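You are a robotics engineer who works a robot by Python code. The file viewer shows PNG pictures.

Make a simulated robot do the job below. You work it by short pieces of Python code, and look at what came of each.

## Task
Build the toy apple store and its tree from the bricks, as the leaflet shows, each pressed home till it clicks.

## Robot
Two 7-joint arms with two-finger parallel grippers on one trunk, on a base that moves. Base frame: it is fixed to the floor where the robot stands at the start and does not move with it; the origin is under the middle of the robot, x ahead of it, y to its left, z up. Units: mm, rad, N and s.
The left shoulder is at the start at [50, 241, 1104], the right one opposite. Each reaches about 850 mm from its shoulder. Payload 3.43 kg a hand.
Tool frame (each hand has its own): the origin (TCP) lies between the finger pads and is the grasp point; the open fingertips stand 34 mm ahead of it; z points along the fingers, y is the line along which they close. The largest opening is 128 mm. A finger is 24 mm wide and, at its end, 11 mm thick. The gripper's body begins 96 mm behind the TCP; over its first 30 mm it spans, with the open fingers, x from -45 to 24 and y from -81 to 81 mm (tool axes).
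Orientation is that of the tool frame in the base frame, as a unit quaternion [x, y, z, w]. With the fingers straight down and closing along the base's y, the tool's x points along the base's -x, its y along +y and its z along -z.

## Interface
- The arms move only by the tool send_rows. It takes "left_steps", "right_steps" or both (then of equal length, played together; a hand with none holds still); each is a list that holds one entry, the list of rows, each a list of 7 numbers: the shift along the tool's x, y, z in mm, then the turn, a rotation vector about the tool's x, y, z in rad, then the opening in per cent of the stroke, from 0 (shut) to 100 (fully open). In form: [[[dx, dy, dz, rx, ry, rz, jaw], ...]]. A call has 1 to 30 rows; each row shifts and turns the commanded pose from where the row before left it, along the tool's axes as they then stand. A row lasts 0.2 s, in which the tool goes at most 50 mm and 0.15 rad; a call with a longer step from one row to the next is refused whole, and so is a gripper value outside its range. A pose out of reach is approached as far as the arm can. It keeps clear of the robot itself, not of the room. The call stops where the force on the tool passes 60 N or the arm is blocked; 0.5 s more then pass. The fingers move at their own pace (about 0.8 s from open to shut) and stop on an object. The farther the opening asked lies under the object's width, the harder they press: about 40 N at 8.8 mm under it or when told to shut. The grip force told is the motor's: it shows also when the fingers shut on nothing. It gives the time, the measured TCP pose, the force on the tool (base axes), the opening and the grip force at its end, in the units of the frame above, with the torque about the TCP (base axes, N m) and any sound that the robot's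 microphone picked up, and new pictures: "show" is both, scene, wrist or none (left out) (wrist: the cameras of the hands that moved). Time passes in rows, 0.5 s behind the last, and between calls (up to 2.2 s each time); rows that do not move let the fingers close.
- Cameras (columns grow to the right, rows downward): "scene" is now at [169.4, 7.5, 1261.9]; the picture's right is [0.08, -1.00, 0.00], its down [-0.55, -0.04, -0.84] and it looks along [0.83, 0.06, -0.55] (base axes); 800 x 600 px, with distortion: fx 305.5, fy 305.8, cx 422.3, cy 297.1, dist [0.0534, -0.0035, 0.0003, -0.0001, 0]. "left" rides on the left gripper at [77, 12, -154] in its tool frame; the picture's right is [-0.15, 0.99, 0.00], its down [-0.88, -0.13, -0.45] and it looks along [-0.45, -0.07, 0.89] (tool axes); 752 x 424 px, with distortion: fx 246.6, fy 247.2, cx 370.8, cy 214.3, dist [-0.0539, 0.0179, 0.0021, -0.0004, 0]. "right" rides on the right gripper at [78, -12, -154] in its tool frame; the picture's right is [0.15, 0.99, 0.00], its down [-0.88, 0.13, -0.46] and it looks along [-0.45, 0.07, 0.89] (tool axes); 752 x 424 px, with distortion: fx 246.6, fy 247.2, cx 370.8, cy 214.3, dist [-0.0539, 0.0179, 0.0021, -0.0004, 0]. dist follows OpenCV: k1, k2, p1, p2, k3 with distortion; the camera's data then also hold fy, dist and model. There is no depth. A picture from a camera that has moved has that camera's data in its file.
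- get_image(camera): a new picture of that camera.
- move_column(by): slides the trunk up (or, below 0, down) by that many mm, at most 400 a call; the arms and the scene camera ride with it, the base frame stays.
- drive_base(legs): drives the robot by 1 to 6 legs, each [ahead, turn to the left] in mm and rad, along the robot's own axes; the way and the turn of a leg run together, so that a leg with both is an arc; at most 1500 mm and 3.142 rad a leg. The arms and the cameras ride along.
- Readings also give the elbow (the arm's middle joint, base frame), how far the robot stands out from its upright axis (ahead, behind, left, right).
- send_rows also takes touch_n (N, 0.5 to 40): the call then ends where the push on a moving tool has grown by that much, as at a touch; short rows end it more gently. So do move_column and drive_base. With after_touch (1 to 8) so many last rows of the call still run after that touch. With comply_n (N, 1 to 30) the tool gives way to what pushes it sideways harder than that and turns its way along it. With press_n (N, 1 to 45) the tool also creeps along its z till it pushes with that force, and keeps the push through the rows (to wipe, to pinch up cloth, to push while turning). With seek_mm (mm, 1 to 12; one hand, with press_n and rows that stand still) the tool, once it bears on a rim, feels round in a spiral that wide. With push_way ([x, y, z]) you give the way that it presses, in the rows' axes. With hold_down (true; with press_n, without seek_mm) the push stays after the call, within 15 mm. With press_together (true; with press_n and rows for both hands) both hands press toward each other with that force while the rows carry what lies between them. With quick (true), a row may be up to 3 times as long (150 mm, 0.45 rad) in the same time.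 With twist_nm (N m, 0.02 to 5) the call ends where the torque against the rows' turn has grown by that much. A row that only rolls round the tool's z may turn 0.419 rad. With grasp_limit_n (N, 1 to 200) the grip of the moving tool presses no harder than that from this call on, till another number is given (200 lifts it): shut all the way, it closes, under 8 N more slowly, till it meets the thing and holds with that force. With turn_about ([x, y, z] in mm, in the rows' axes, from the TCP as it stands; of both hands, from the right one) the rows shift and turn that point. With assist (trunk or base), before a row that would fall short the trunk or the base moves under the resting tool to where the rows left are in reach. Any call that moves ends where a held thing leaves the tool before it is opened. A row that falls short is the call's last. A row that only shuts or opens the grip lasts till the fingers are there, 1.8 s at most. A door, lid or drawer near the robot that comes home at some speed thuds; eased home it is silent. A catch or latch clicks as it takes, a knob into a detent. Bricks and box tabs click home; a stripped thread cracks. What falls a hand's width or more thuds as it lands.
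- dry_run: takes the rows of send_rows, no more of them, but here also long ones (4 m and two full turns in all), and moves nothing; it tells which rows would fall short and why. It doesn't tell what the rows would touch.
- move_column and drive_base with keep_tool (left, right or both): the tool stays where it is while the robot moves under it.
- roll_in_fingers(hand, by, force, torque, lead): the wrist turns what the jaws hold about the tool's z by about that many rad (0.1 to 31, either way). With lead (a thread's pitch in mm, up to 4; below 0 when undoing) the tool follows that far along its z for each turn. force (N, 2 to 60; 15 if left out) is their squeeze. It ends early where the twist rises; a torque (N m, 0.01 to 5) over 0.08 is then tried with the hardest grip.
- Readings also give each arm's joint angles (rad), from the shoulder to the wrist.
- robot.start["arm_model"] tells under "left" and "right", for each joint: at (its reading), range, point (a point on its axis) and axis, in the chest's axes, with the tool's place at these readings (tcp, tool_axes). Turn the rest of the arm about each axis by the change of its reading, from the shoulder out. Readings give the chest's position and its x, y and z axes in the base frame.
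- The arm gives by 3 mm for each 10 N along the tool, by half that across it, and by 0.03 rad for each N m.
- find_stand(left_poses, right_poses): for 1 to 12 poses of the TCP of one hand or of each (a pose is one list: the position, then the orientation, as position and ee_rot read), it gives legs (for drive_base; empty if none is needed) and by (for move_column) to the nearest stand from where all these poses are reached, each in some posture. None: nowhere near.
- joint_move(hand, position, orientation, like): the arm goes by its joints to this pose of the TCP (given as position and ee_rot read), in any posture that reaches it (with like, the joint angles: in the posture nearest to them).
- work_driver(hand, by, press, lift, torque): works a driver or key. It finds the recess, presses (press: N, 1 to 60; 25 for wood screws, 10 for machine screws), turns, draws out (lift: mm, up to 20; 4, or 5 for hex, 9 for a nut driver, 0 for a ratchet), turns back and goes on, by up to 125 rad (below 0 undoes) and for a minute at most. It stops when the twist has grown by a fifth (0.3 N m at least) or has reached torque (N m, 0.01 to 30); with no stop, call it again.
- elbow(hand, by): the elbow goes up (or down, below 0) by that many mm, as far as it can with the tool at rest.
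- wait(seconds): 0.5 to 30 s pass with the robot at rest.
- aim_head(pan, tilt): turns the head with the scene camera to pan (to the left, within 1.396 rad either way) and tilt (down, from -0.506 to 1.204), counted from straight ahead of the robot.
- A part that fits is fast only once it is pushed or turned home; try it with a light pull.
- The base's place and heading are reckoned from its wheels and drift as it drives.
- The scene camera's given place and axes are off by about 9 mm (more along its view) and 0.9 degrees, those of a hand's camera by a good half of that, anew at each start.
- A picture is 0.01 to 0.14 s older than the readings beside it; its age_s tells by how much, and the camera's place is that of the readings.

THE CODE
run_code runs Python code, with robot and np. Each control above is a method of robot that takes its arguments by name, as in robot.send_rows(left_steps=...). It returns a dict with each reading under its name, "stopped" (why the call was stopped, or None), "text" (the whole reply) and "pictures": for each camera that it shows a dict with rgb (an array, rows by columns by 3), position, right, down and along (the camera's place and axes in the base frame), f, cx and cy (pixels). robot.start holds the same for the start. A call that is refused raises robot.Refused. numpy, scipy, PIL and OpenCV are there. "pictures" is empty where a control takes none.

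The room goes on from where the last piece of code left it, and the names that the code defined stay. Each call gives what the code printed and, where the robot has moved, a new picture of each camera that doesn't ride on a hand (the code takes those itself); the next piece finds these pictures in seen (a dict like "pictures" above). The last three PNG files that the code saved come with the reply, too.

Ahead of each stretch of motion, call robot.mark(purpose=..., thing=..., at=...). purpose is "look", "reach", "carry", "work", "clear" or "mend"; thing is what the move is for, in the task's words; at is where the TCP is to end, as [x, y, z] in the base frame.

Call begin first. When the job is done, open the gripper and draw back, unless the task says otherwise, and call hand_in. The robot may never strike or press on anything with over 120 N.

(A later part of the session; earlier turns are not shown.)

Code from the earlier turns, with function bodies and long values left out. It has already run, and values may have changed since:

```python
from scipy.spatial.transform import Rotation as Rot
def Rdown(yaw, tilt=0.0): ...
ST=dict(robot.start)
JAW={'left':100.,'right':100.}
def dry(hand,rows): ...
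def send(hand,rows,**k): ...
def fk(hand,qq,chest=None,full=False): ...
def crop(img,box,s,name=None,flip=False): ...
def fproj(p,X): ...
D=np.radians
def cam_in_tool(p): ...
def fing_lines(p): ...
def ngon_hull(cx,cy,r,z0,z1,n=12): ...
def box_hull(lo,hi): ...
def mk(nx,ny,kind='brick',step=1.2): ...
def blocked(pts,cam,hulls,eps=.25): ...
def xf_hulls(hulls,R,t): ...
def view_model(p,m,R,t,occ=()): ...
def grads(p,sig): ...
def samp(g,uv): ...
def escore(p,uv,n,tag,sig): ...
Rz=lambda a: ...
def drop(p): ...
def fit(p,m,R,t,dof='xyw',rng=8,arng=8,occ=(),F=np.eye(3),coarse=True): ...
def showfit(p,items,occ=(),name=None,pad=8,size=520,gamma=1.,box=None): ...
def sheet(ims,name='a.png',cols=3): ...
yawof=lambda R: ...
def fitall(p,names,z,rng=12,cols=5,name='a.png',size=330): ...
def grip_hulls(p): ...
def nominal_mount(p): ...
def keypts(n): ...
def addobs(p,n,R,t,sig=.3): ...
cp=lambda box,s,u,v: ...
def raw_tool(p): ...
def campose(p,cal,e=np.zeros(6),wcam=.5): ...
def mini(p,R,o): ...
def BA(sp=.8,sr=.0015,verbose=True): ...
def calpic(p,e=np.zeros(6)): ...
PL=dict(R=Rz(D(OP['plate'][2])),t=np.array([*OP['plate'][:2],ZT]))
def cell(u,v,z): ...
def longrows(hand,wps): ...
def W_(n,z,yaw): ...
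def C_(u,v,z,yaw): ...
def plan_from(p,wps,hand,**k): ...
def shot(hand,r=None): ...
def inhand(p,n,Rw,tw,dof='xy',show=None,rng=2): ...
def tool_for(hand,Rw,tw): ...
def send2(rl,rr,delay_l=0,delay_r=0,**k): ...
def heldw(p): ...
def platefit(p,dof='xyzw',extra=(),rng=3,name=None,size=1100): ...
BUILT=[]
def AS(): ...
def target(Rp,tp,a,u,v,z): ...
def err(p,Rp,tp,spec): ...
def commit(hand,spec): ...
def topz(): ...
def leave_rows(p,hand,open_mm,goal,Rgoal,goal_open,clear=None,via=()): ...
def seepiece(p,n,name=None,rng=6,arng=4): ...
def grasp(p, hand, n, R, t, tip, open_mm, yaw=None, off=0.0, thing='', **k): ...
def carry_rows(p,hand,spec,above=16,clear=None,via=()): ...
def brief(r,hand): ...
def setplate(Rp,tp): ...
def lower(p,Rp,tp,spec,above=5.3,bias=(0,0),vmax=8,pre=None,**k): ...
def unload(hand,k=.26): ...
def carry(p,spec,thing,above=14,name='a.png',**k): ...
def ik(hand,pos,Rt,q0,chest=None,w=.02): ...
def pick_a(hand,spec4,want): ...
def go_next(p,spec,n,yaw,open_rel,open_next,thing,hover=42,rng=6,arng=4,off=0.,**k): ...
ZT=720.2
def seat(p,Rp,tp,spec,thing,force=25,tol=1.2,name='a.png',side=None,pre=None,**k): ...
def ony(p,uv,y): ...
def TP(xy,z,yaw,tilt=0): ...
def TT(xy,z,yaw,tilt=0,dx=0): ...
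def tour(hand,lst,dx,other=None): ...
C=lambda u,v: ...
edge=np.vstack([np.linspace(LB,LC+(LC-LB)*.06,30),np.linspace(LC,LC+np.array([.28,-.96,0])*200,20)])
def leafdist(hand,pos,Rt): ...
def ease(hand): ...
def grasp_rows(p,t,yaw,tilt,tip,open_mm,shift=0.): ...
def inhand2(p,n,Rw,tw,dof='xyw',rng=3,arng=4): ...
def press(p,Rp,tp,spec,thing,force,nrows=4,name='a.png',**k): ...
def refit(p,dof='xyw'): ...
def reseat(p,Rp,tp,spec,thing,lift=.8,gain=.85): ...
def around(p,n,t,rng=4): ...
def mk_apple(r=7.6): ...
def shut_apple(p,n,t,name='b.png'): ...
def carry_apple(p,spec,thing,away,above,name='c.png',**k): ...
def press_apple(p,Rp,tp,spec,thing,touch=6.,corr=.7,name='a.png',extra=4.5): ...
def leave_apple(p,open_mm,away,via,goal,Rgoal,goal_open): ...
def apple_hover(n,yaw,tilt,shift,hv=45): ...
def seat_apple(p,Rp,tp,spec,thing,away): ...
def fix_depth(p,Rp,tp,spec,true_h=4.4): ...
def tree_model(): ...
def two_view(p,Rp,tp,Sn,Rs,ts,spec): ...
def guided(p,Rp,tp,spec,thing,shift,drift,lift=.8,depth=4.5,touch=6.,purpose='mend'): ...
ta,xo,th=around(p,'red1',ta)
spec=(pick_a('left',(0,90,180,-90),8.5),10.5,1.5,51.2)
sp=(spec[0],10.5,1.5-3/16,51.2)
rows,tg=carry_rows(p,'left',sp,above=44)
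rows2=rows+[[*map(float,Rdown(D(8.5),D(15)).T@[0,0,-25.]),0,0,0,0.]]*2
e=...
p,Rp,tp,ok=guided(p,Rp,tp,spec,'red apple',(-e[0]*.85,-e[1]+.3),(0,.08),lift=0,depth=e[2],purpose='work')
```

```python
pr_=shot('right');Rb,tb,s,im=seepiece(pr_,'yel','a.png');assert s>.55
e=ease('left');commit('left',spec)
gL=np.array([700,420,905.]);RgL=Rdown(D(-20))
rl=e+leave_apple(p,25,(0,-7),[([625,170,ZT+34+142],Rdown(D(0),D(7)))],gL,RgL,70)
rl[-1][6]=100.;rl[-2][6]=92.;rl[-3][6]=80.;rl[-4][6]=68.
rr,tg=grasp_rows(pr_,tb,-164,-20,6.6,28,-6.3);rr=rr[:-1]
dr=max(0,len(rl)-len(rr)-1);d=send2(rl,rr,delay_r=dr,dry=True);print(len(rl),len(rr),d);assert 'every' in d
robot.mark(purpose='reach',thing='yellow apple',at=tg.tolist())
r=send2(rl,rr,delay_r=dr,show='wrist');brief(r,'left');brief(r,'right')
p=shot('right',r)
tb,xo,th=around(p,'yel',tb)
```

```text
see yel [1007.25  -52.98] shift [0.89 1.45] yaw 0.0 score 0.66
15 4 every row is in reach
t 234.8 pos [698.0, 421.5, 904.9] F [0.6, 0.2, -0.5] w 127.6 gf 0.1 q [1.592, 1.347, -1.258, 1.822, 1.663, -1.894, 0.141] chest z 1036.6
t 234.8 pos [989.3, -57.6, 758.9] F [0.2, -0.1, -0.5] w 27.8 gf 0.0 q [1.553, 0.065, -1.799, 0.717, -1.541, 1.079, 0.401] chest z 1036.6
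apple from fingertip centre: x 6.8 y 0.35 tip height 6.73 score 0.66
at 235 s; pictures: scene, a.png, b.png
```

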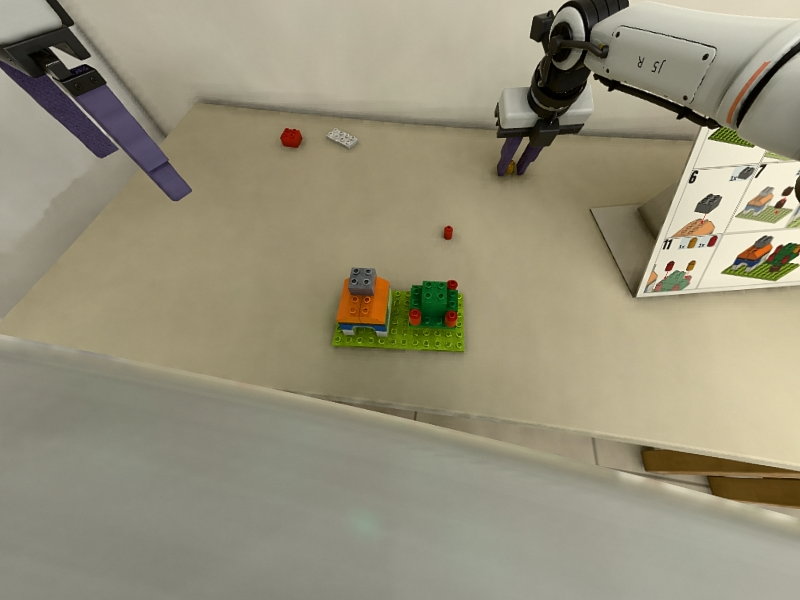

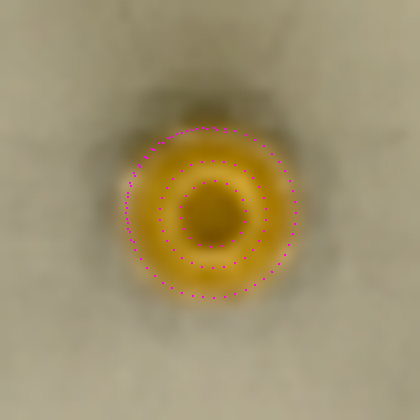

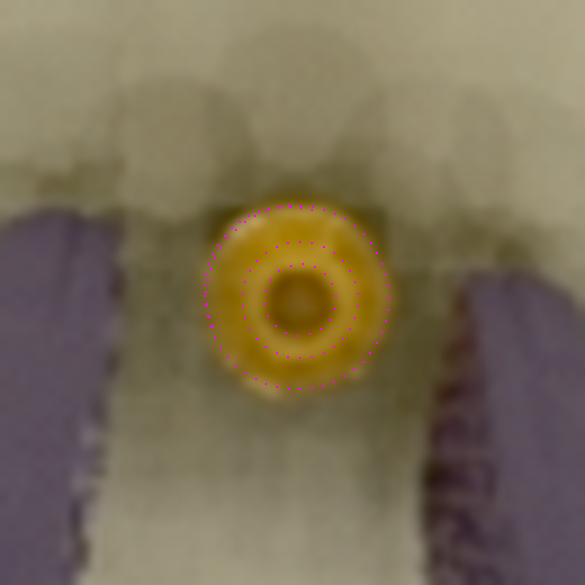

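```python
p=shut_apple(p,'yel',tb)
assert 12<ST['right_grip_width']<17
spec=(pick_a('right',(0,90,180,-90),-81.5),10.5,3.5,70.4)
sp=(spec[0],10.5+3/16,3.5,70.4);rows,tg=carry_rows(p,'right',sp,above=29)
pp,RR=p['tcp'].copy(),p['Rt'].copy();qq=np.array(ST['right_joint angles']);out=[]
for w in rows:
    pp=pp+RR@w[:3];RR=RR@Rot.from_rotvec(w[3:6]).as_matrix();qq,_,_=ik('right',pp,RR,qq);pts=fk('right',qq,full=True)[2]
    arm=np.vstack([np.linspace(pts[3],pts[5],20),np.linspace(pts[5],pp,10)]);body=pp+np.array([[x,y,z] for x in(-45,24) for y in(-81,81) for z in(-96,-150)])@RR.T
    out.append((int(np.linalg.norm(arm[:,None]-edge[None],axis=2).min()),int(np.linalg.norm(body[:,None]-edge[None],axis=2).min())))
print(out,dry('right',rows))
```

```text
t 235.5 pos [989.4, -57.6, 758.9] F [-0.5, -0.1, -0.4] w 14.2 gf 40.1 q [1.552, 0.065, -1.799, 0.717, -1.541, 1.079, 0.401] chest z 1036.6
before [ 4.11 -0.33 42.64] after [ 4.1  -0.33 42.64] score 0.64
place yaw -80.9 a 0
[(107, 93), (114, 76), (122, 64), (133, 58), (146, 58), (156, 64), (168, 76), (183, 90), (197, 105), (213, 121), (230, 140), (244, 160), (251, 180), (251, 183)] every row is in reach
at 236 s; pictures: scene, b.png
```

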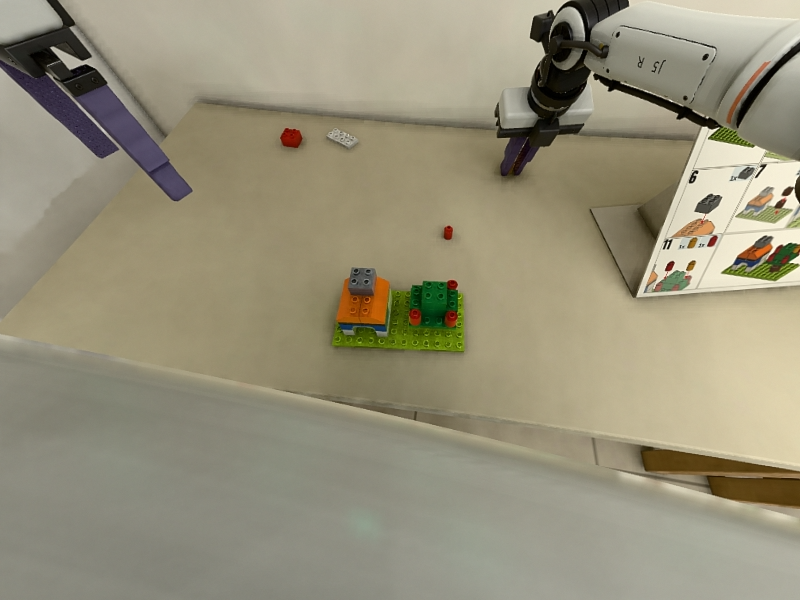

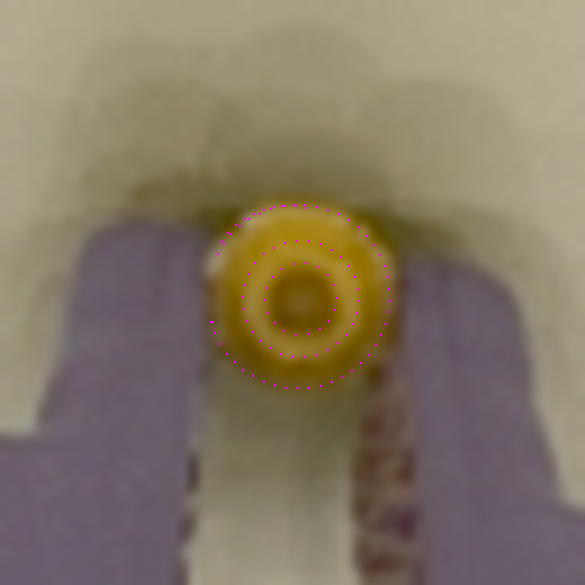

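```python
p,Rp,tp=carry_apple(p,spec,'yellow apple',(3,0),29,via=[([905,-10,ZT+34+75],Rdown(D(-145),D(-20))),([770,8,ZT+34+120],Rdown(D(-103),D(-20)))])
e,a=err(p,Rp,tp,spec)
if np.abs(e[:2]).max()<8 and e[2]>23:
    robot.mark(purpose='carry',thing='yellow apple',at=tool_for('right',*target(Rp,tp,*spec))[0].tolist())
    p,Rp,tp,e,a=lower(p,Rp,tp,spec,above=6.8,bias=(.4,0),pre=(2.,0),vmax=8)
    platefit(p,name='a.png',rng=1,size=1100)
```

```text
14 rows every row is in reach
t 238.8 pos [658.8, -10.6, 856.1] F [-0.7, -0.1, -0.6] w 14.2 gf 39.8 q [1.721, 0.546, -1.604, 2.028, -1.344, 1.218, -0.272] chest z 1039.5
plate shift [-0.74  0.7   1.02] turn [ 0.    0.   -0.08] score 0.57
brick off target (u,v,z) [ 3.79  2.48 25.34] deg [ 0.15 -0.11  0.05]
brick off target (u,v,z) [ 3.79  2.48 25.34] deg [ 0.15 -0.11  0.05]
lowered None [0.6, -0.1, -0.3]
plate shift [-1.66  1.16  0.99] turn [ 0.    0.   -0.12] score 0.6
brick off target (u,v,z) [0.59 0.02 7.09] deg [ 0.03 -0.19  0.01]
plate shift [-1.66  1.17  0.97] turn [ 0.    0.   -0.12] score 0.6
at 240 s; pictures: scene, c.png, a.png
```

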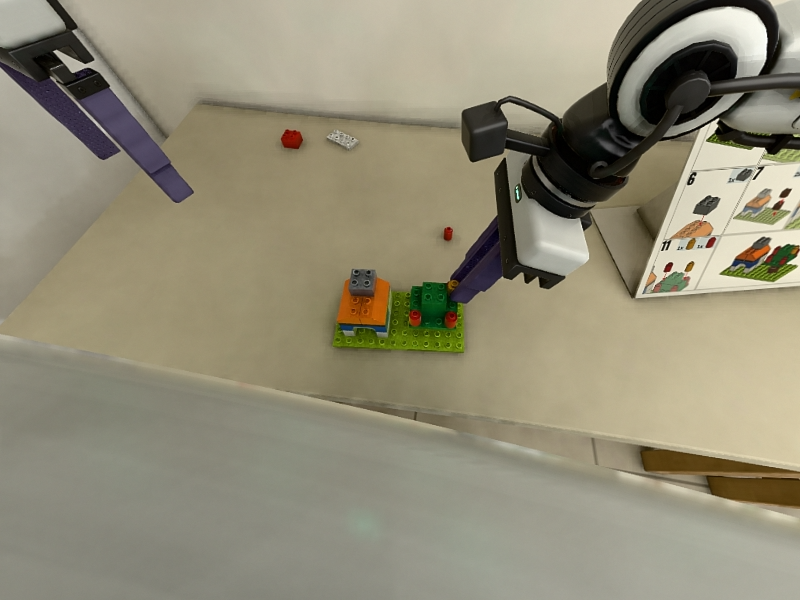

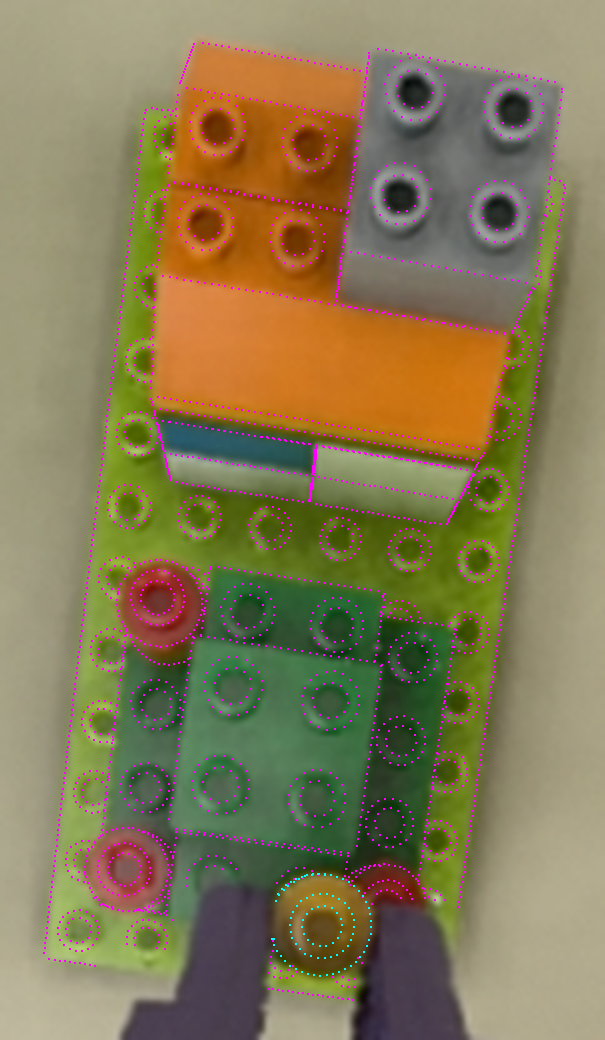

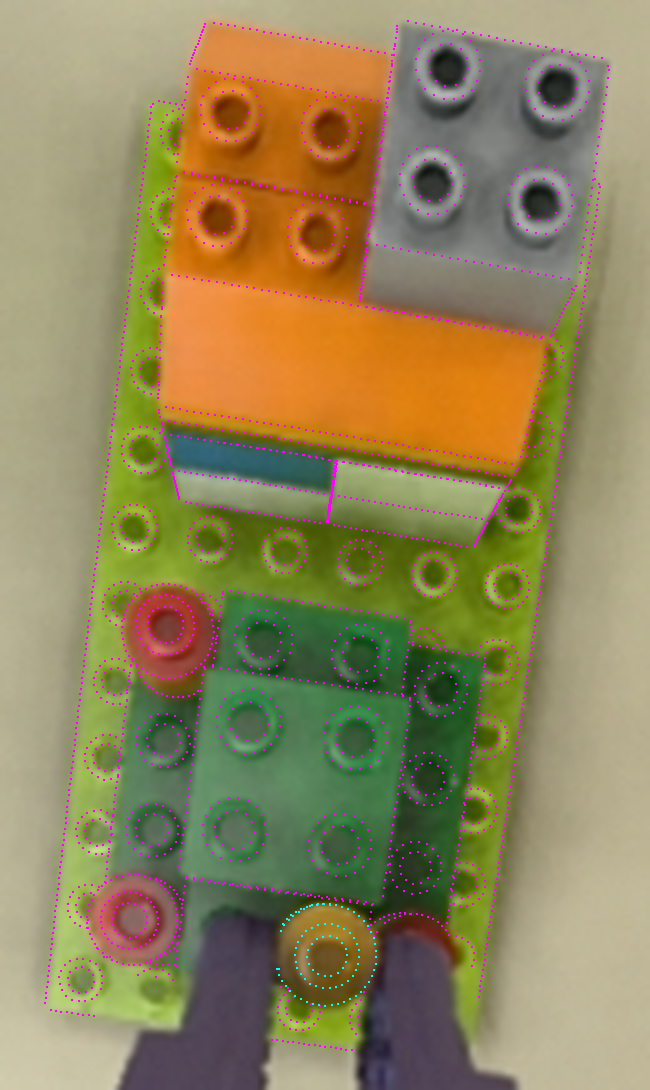

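```python
p,Rp,tp,ok=guided(p,Rp,tp,spec,'yellow apple',(-e[0]-.1,-e[1]*.85),(-.06,0),lift=0,depth=e[2],purpose='work');print(ok)
```

```text
17 rows
t 242.4 pos [654.4, -5.5, 832.4] F [1.2, 0.9, 0.3] w 14.2 gf 39.2 q [1.682, 0.536, -1.635, 2.042, -1.405, 1.183, -0.248] chest z 1039.4
   > stopped in row 10 (right hand): the force on the tool changed by as much as was asked; the commanded pose now lies on the row's line, as far along as the tool got
plate shift [-1.37  1.69  1.14] turn [ 0.   0.  -0.2] score 0.59
brick off target (u,v,z) [-0.54 -0.69  2.53] deg [ 0.19 -0.   -0.01]
False
at 242 s; pictures: scene, a.png
```

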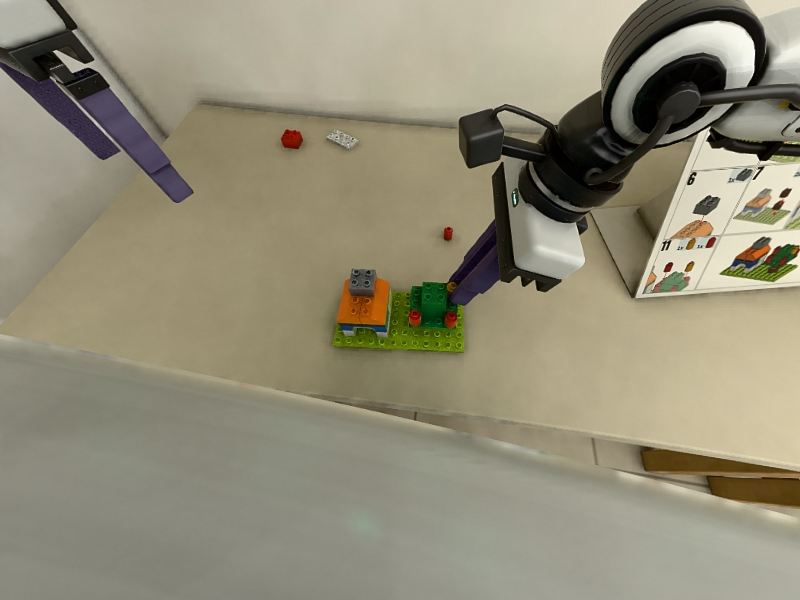

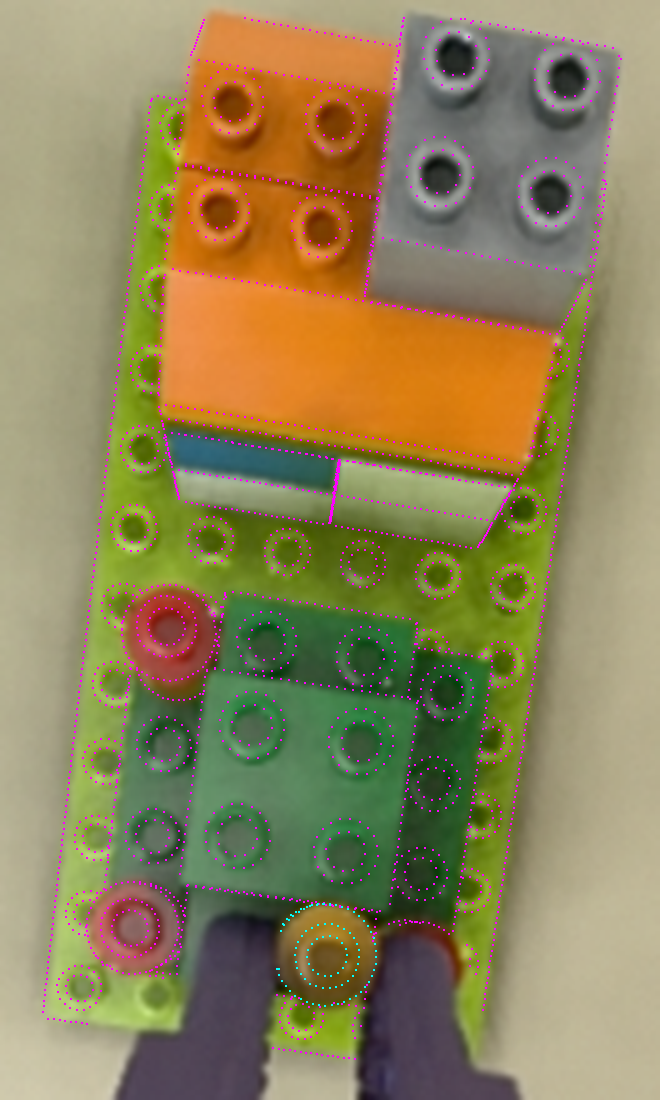

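```python
p,Rp,tp,ok=guided(p,Rp,tp,spec,'yellow apple',(.25,.8),(0,0),lift=.8,depth=4.0);print(ok)
```

```text
16 rows
t 245.7 pos [656.0, -7.0, 830.2] F [0.5, -1.5, 0.6] w 14.2 gf 40.2 q [1.674, 0.536, -1.641, 2.04, -1.415, 1.178, -0.251] chest z 1039.4
   > heard: click
   > stopped in row 14 (right hand): the force on the tool changed by as much as was asked; the commanded pose now lies on the row's line, as far along as the tool got
plate shift [ 0.6  -1.27  1.87] turn [0.   0.   0.23] score 0.59
brick off target (u,v,z) [-0.32 -0.02 -1.67] deg [ 0.14 -0.12 -0.16]
True
at 246 s; pictures: scene, a.png
```

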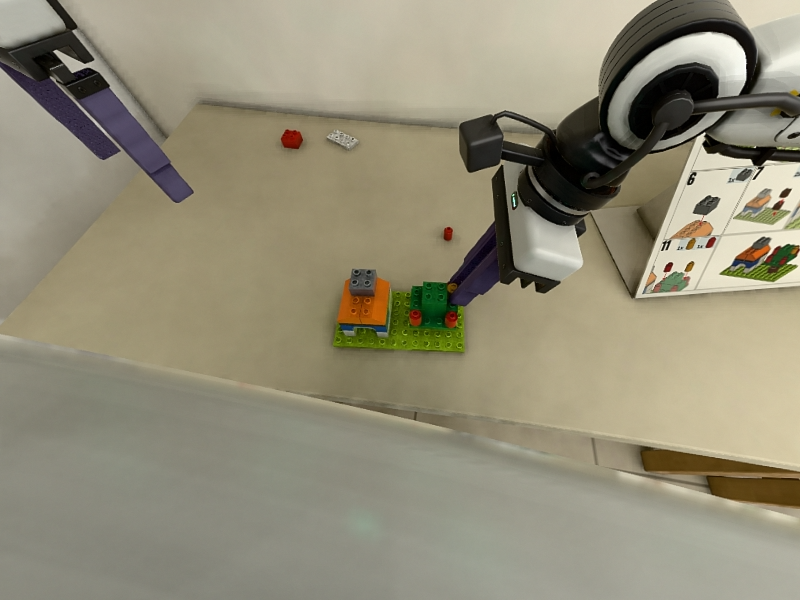

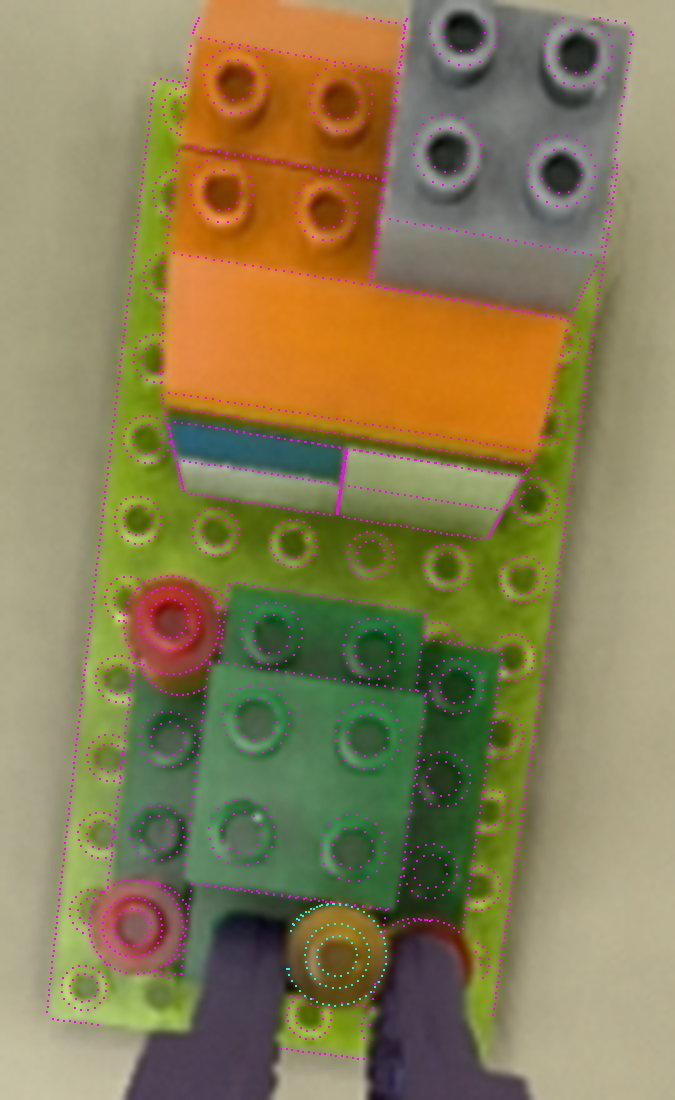

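```python
e=ease('right');commit('right',spec)
gR,RgR=apple_hover('red3',-81,0,7.)
rr=e+leave_apple(p,25,(10,0),[([745,20,ZT+34+105],Rdown(D(-81),D(-8)))],gR,RgR,38)
d=dry('right',rr);print(len(rr),d);assert 'every' in d
robot.mark(purpose='reach',thing='red apple',at=gR.tolist())
r=send('right',rr,show='wrist');brief(r,'right');p=shot('right',r)
Rb,tb,s,im=seepiece(p,'red3','a.png');assert s>.55
rr,tg=grasp_rows(p,tb,-81,0,7.2,28,7.);rr=rr[:-1]
robot.mark(purpose='reach',thing='red apple',at=tg.tolist())
r=send('right',rr,show='wrist');brief(r,'right');p=shot('right',r)
tb,xo,th=around(p,'red3',tb)
```

```text
9 every row is in reach
t 248.2 pos [810.3, 44.8, 799.3] F [0.0, -0.3, 0.0] w 37.4 gf 0.1 q [1.663, -0.026, -1.737, 1.101, -1.414, 1.463, -0.625] chest z 1039.5
see red3 [811.3   38.17] shift [ 0.04 -0.58] yaw 0.0 score 0.74
t 249.4 pos [809.8, 47.8, 759.6] F [0.2, 0.1, -0.1] w 28.5 gf 0.0 q [1.599, -0.042, -1.773, 1.084, -1.452, 1.405, -0.614] chest z 1039.5
apple from fingertip centre: x -8.66 y -0.24 tip height 6.16 score 0.69
at 249 s; pictures: scene, a.png, b.png
```

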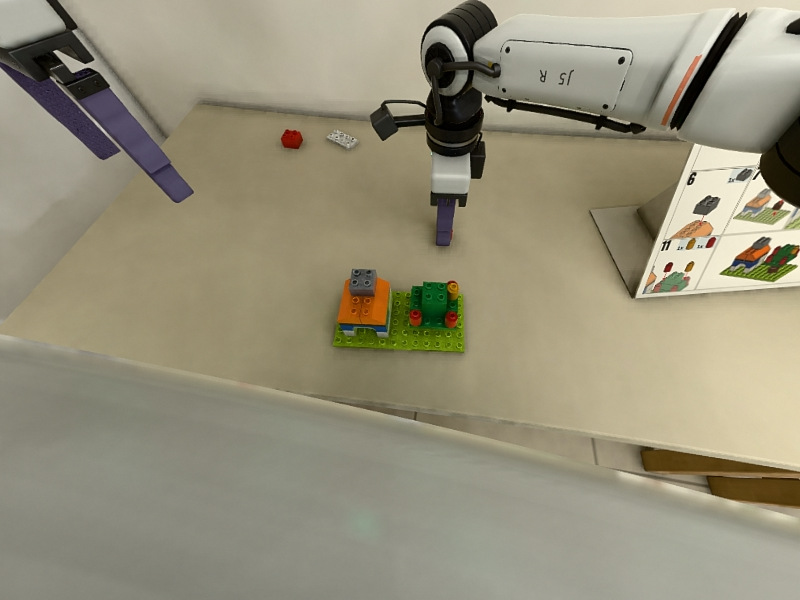

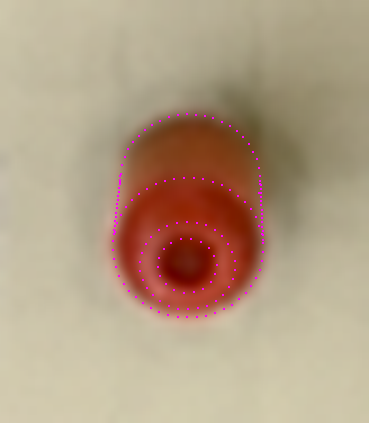

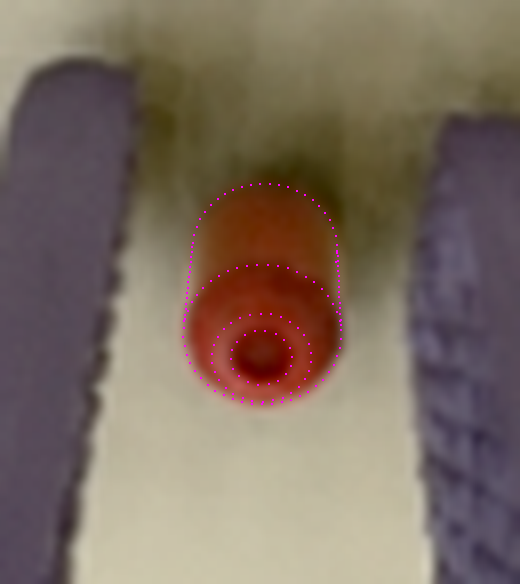

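```python
r=send('right',[[-1.4,0,-1.1,0,0,0,JAW['right']]],show='wrist');p=shot('right',r);tb,xo,th=around(p,'red3',tb)
assert -8.2<xo<-5.3 and th>6
p=shut_apple(p,'red3',tb)
assert 12<ST['right_grip_width']<17
spec=(pick_a('right',(0,90,180,-90),-81.5),7.5,2.5,70.4)
p,Rp,tp=carry_apple(p,spec,'red apple',(-3,0),30)
e,a=err(p,Rp,tp,spec)
if np.abs(e[:2]).max()<8 and e[2]>23:
    robot.mark(purpose='carry',thing='red apple',at=tool_for('right',*target(Rp,tp,*spec))[0].tolist())
    p,Rp,tp,e,a=lower(p,Rp,tp,spec,above=6.0,bias=(-.4,0),pre=(-2.,0),vmax=8)
    platefit(p,name='a.png',rng=1,size=1100)
```

```text
apple from fingertip centre: x -7.77 y -0.29 tip height 7.24 score 0.7
t 250.6 pos [810.4, 46.6, 761.1] F [0.3, 0.4, -0.8] w 14.3 gf 40.0 q [1.6, -0.038, -1.773, 1.089, -1.452, 1.405, -0.613] chest z 1039.5
before [-7.75 -0.33 41.27] after [-7.44 -0.33 41.27] score 0.63
place yaw -80.9 a 0
8 rows every row is in reach
t 252.7 pos [625.9, 67.0, 860.7] F [-0.4, 0.3, 0.3] w 14.3 gf 40.4 q [1.861, 0.031, -1.646, 1.778, -1.3, 1.452, -0.009] chest z 1039.9
plate shift [0.04 1.61 0.93] turn [0.  0.  0.1] score 0.58
brick off target (u,v,z) [-2.61 -2.57 28.19] deg [-0.07 -0.12 -0.42]
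brick off target (u,v,z) [-2.61 -2.57 28.19] deg [-0.07 -0.12 -0.42]
lowered None [0.5, 0.3, 0.0]
plate shift [-0.35  0.94  0.23] turn [0.   0.   0.16] score 0.61
brick off target (u,v,z) [-0.54  0.51  7.23] deg [-0.07 -0.03  0.13]
plate shift [-0.35  0.94  0.23] turn [0.   0.   0.16] score 0.61
at 254 s; pictures: scene, b.png, c.png, a.png
```

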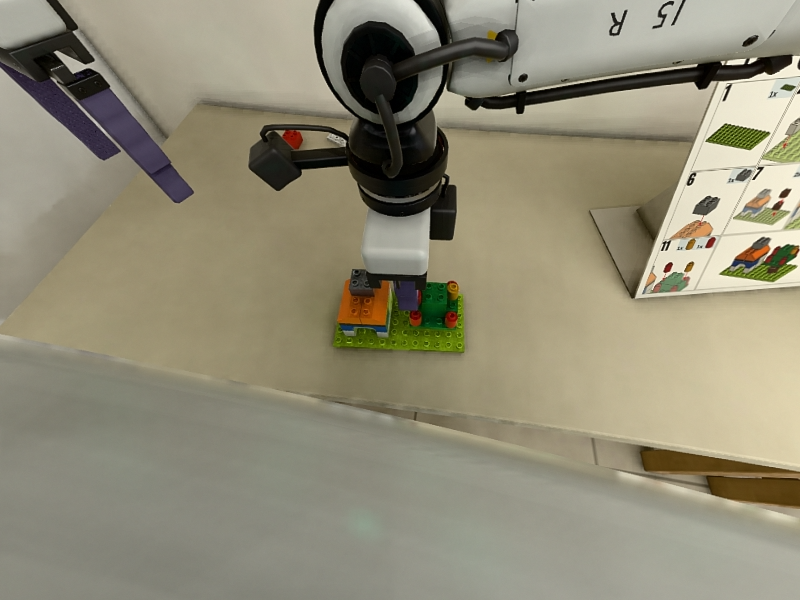

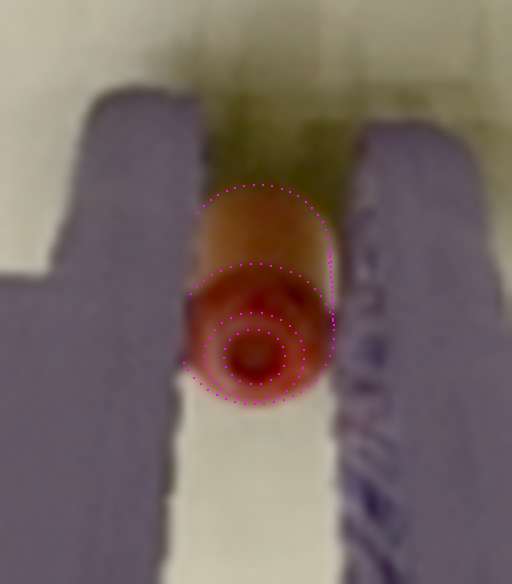

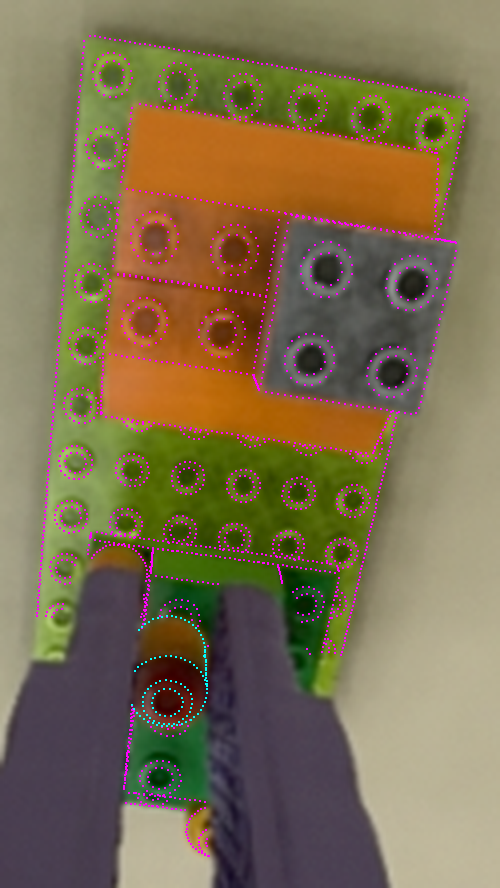

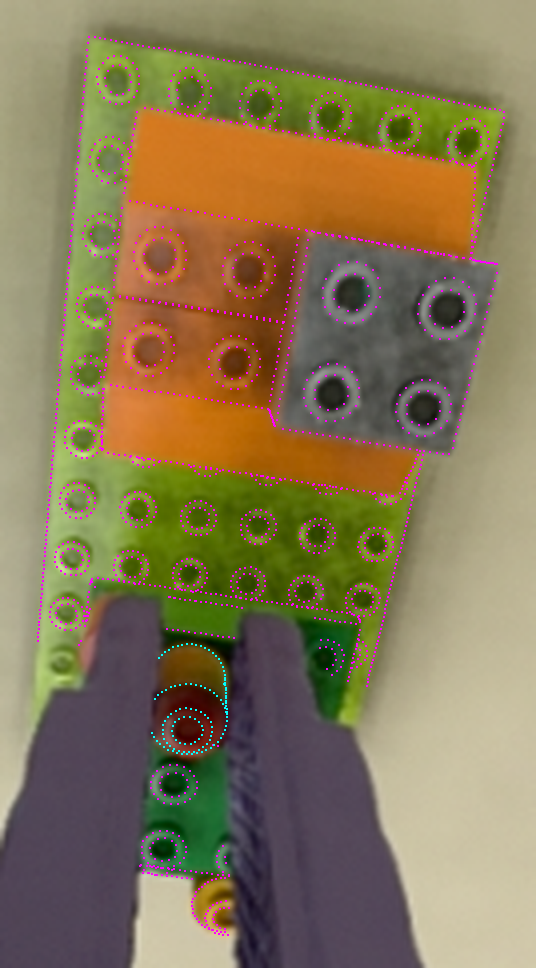

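```python
p,Rp,tp,ok=guided(p,Rp,tp,spec,'red apple',(.8,-.35),(.06,0),lift=0,depth=e[2],purpose='work');print(ok)
```

```text
17 rows
t 256.6 pos [629.4, 62.9, 834.9] F [0.6, 0.4, 0.5] w 14.3 gf 39.7 q [1.82, 0.037, -1.688, 1.785, -1.349, 1.417, -0.019] chest z 1039.8
   > stopped in row 11 (right hand): the force on the tool changed by as much as was asked; the commanded pose now lies on the row's line, as far along as the tool got
plate shift [0.05 0.09 0.61] turn [0.   0.   0.18] score 0.6
brick off target (u,v,z) [0.66 1.3  3.51] deg [0.03 0.03 0.11]
False
at 257 s; pictures: scene, a.png
```

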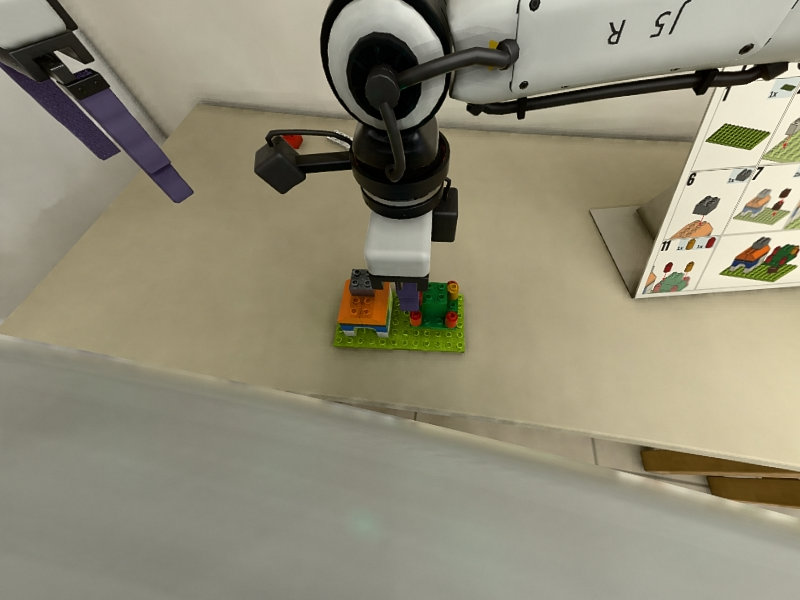

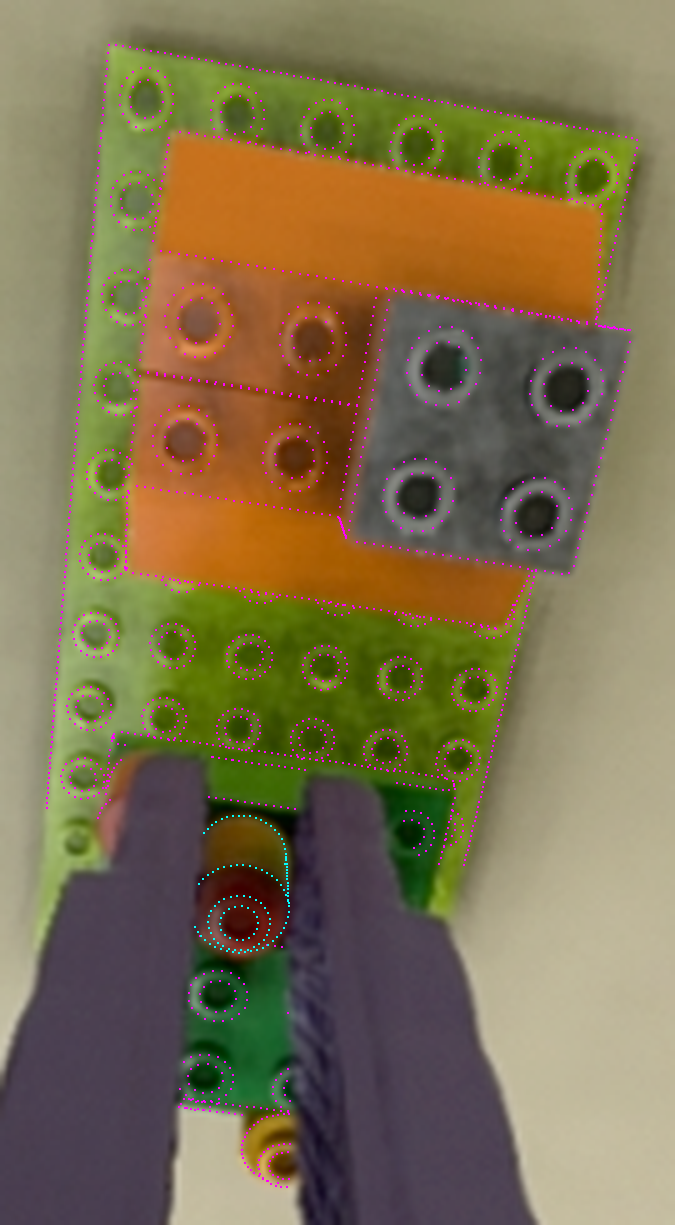

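```python
p,Rp,tp,ok=guided(p,Rp,tp,spec,'red apple',(-.15,-1.3),(0,0),lift=.7,depth=4.2);print(ok)
```

```text
16 rows
t 259.6 pos [629.3, 62.2, 831.7] F [0.9, 0.3, 0.0] w 14.3 gf 39.9 q [1.813, 0.037, -1.695, 1.792, -1.358, 1.41, -0.012] chest z 1039.8
   > heard: click
   > stopped in row 13 (right hand): the force on the tool changed by as much as was asked; the commanded pose now lies on the row's line, as far along as the tool got
plate shift [ 0.35 -0.97  0.63] turn [0.   0.   0.01] score 0.62
brick off target (u,v,z) [ 0.18 -0.08 -0.52] deg [ 0.04 -0.08  0.04]
True
at 260 s; pictures: scene, a.png
```

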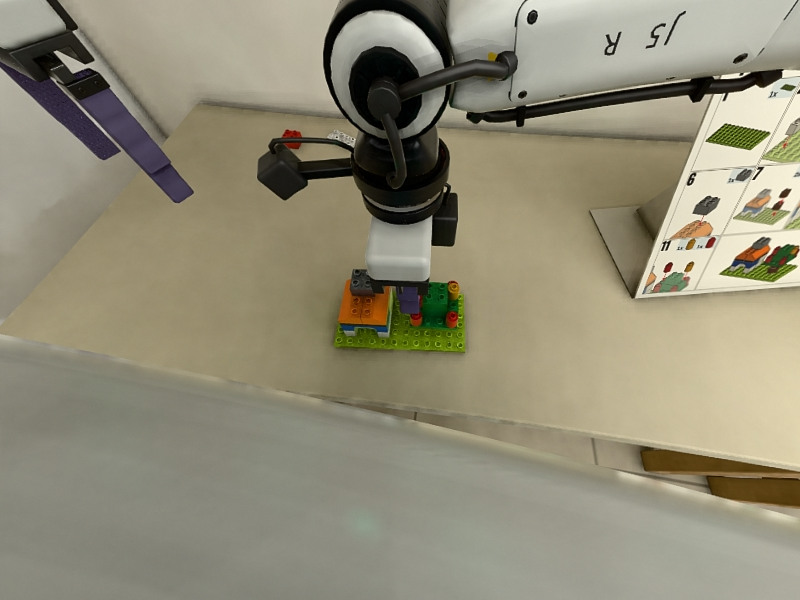

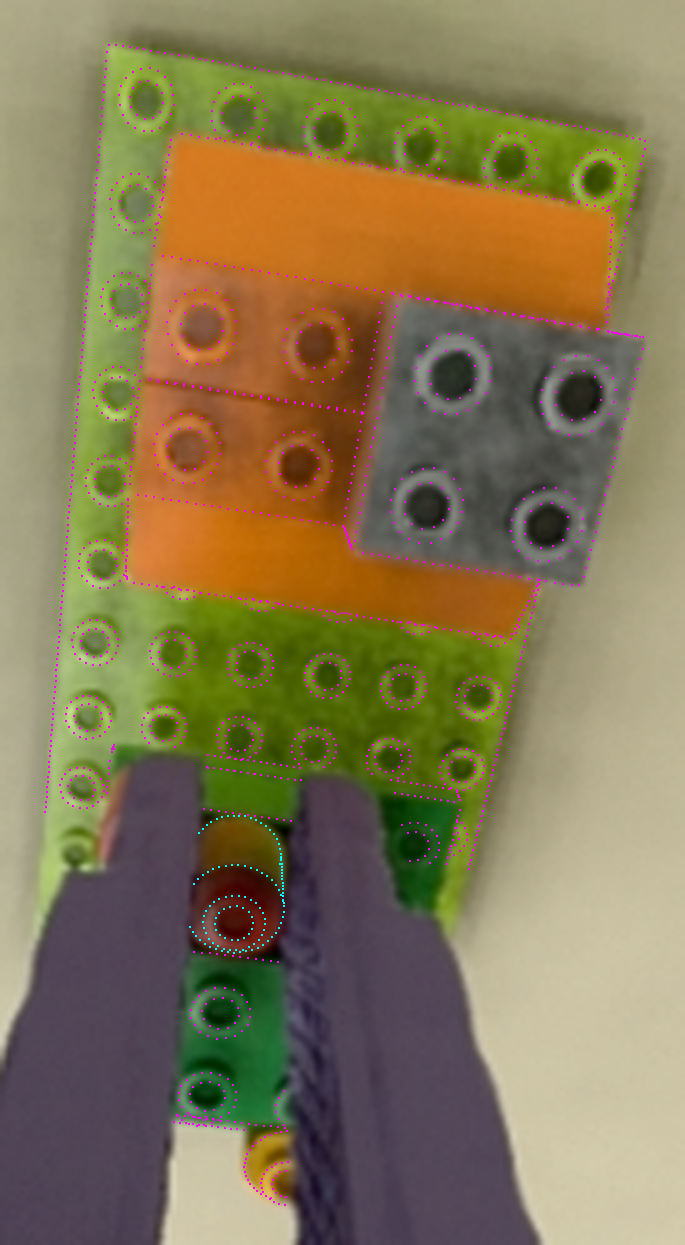

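```python
e=ease('right');commit('right',spec)
gR=np.array([655,-170,895.]);RgR=Rdown(D(-20))
rr=e+leave_apple(p,25,(-5,0),[([640,-30,ZT+34+145],Rdown(D(-58)))],gR,RgR,70)
rr[-1][6]=100.;rr[-2][6]=92.;rr[-3][6]=80.;rr[-4][6]=68.
d=dry('right',rr);print(len(rr),d);assert 'every' in d
robot.mark(purpose='clear',thing='finished store and tree',at=gR.tolist())
r=send('right',rr,show='both');brief(r,'right')
pR=shot('right',r);Sn=r['pictures']['scene'];Sn['cam']='scene';calpic(Sn);pL=shot('left')
ims=[];raw=[]
for pic in(pR,Sn,pL):
    Rq,tq,s=fit(pic,AS(),PL['R'],PL['t'],'xyzw',rng=5,arng=0);print(pic['cam'],tq,yawof(Rq),round(s,2))
    ims.append(showfit(pic,[(AS(),Rq,tq)],size=900,pad=6,gamma=.8))
    uv=fproj(pic,AS()['pts']@Rq.T+tq);lo=np.maximum(uv.min(0)-6,0).astype(int);hi=np.minimum(uv.max(0)+6,pic['rgb'].shape[1::-1]).astype(int)
    raw.append(crop(pic['rgb'],(lo[0],lo[1],hi[0],hi[1]),900/max(hi-lo)))
sheet(ims[:2],'a.png',2);sheet(raw,'b.png',2)
print(len(BUILT),BUILT)
```

```text
13 every row is in reach
t 263.1 pos [652.7, -171.4, 891.7] F [1.2, 0.2, -0.3] w 127.8 gf 0.0 q [1.787, 0.838, -1.492, 2.162, -1.312, 1.676, -1.452] chest z 1038.4
right [633.27  80.07 720.37] -80.7270068691636 0.65
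scene [633.93  79.83 719.77] -80.70472470336269 0.66
left [633.36  79.58 719.51] -80.94590267932021 0.66
20 [('w12b', 90, 1.5, 2, 6.4), ('w12a', 90, 4.5, 2, 6.4), ('wh24b', 0, 3, 4, 6.4), ('blue', 0, 3, 2, 25.6), ('wh24a', 180, 3, 4, 25.6), ('blka', 90, 4, 3, 44.8), ('blkb', 90, 2, 3, 44.8), ('or2', 90, 4, 3, 51.2), ('or1', -90, 2, 3, 51.2), ('grey', 90, 3, 4, 70.4), ('brna', 90, 9, 3, 6.4), ('brnb', 90, 9, 3, 25.6), ('g44', 90, 9, 3, 44.8), ('g24', 180, 9, 3, 51.2), ('g22', 90, 9, 3, 70.4), ('red2', 90, 7.5, 1.5, 51.2), ('red4', -90, 10.5, 4.5, 51.2), ('red1', 90, 10.5, 1.5, 51.2), ('yel', 0, 10.5, 3.5, 70.4), ('red3', 0, 7.5, 2.5, 70.4)]
at 263 s; pictures: scene, a.png, b.png
```

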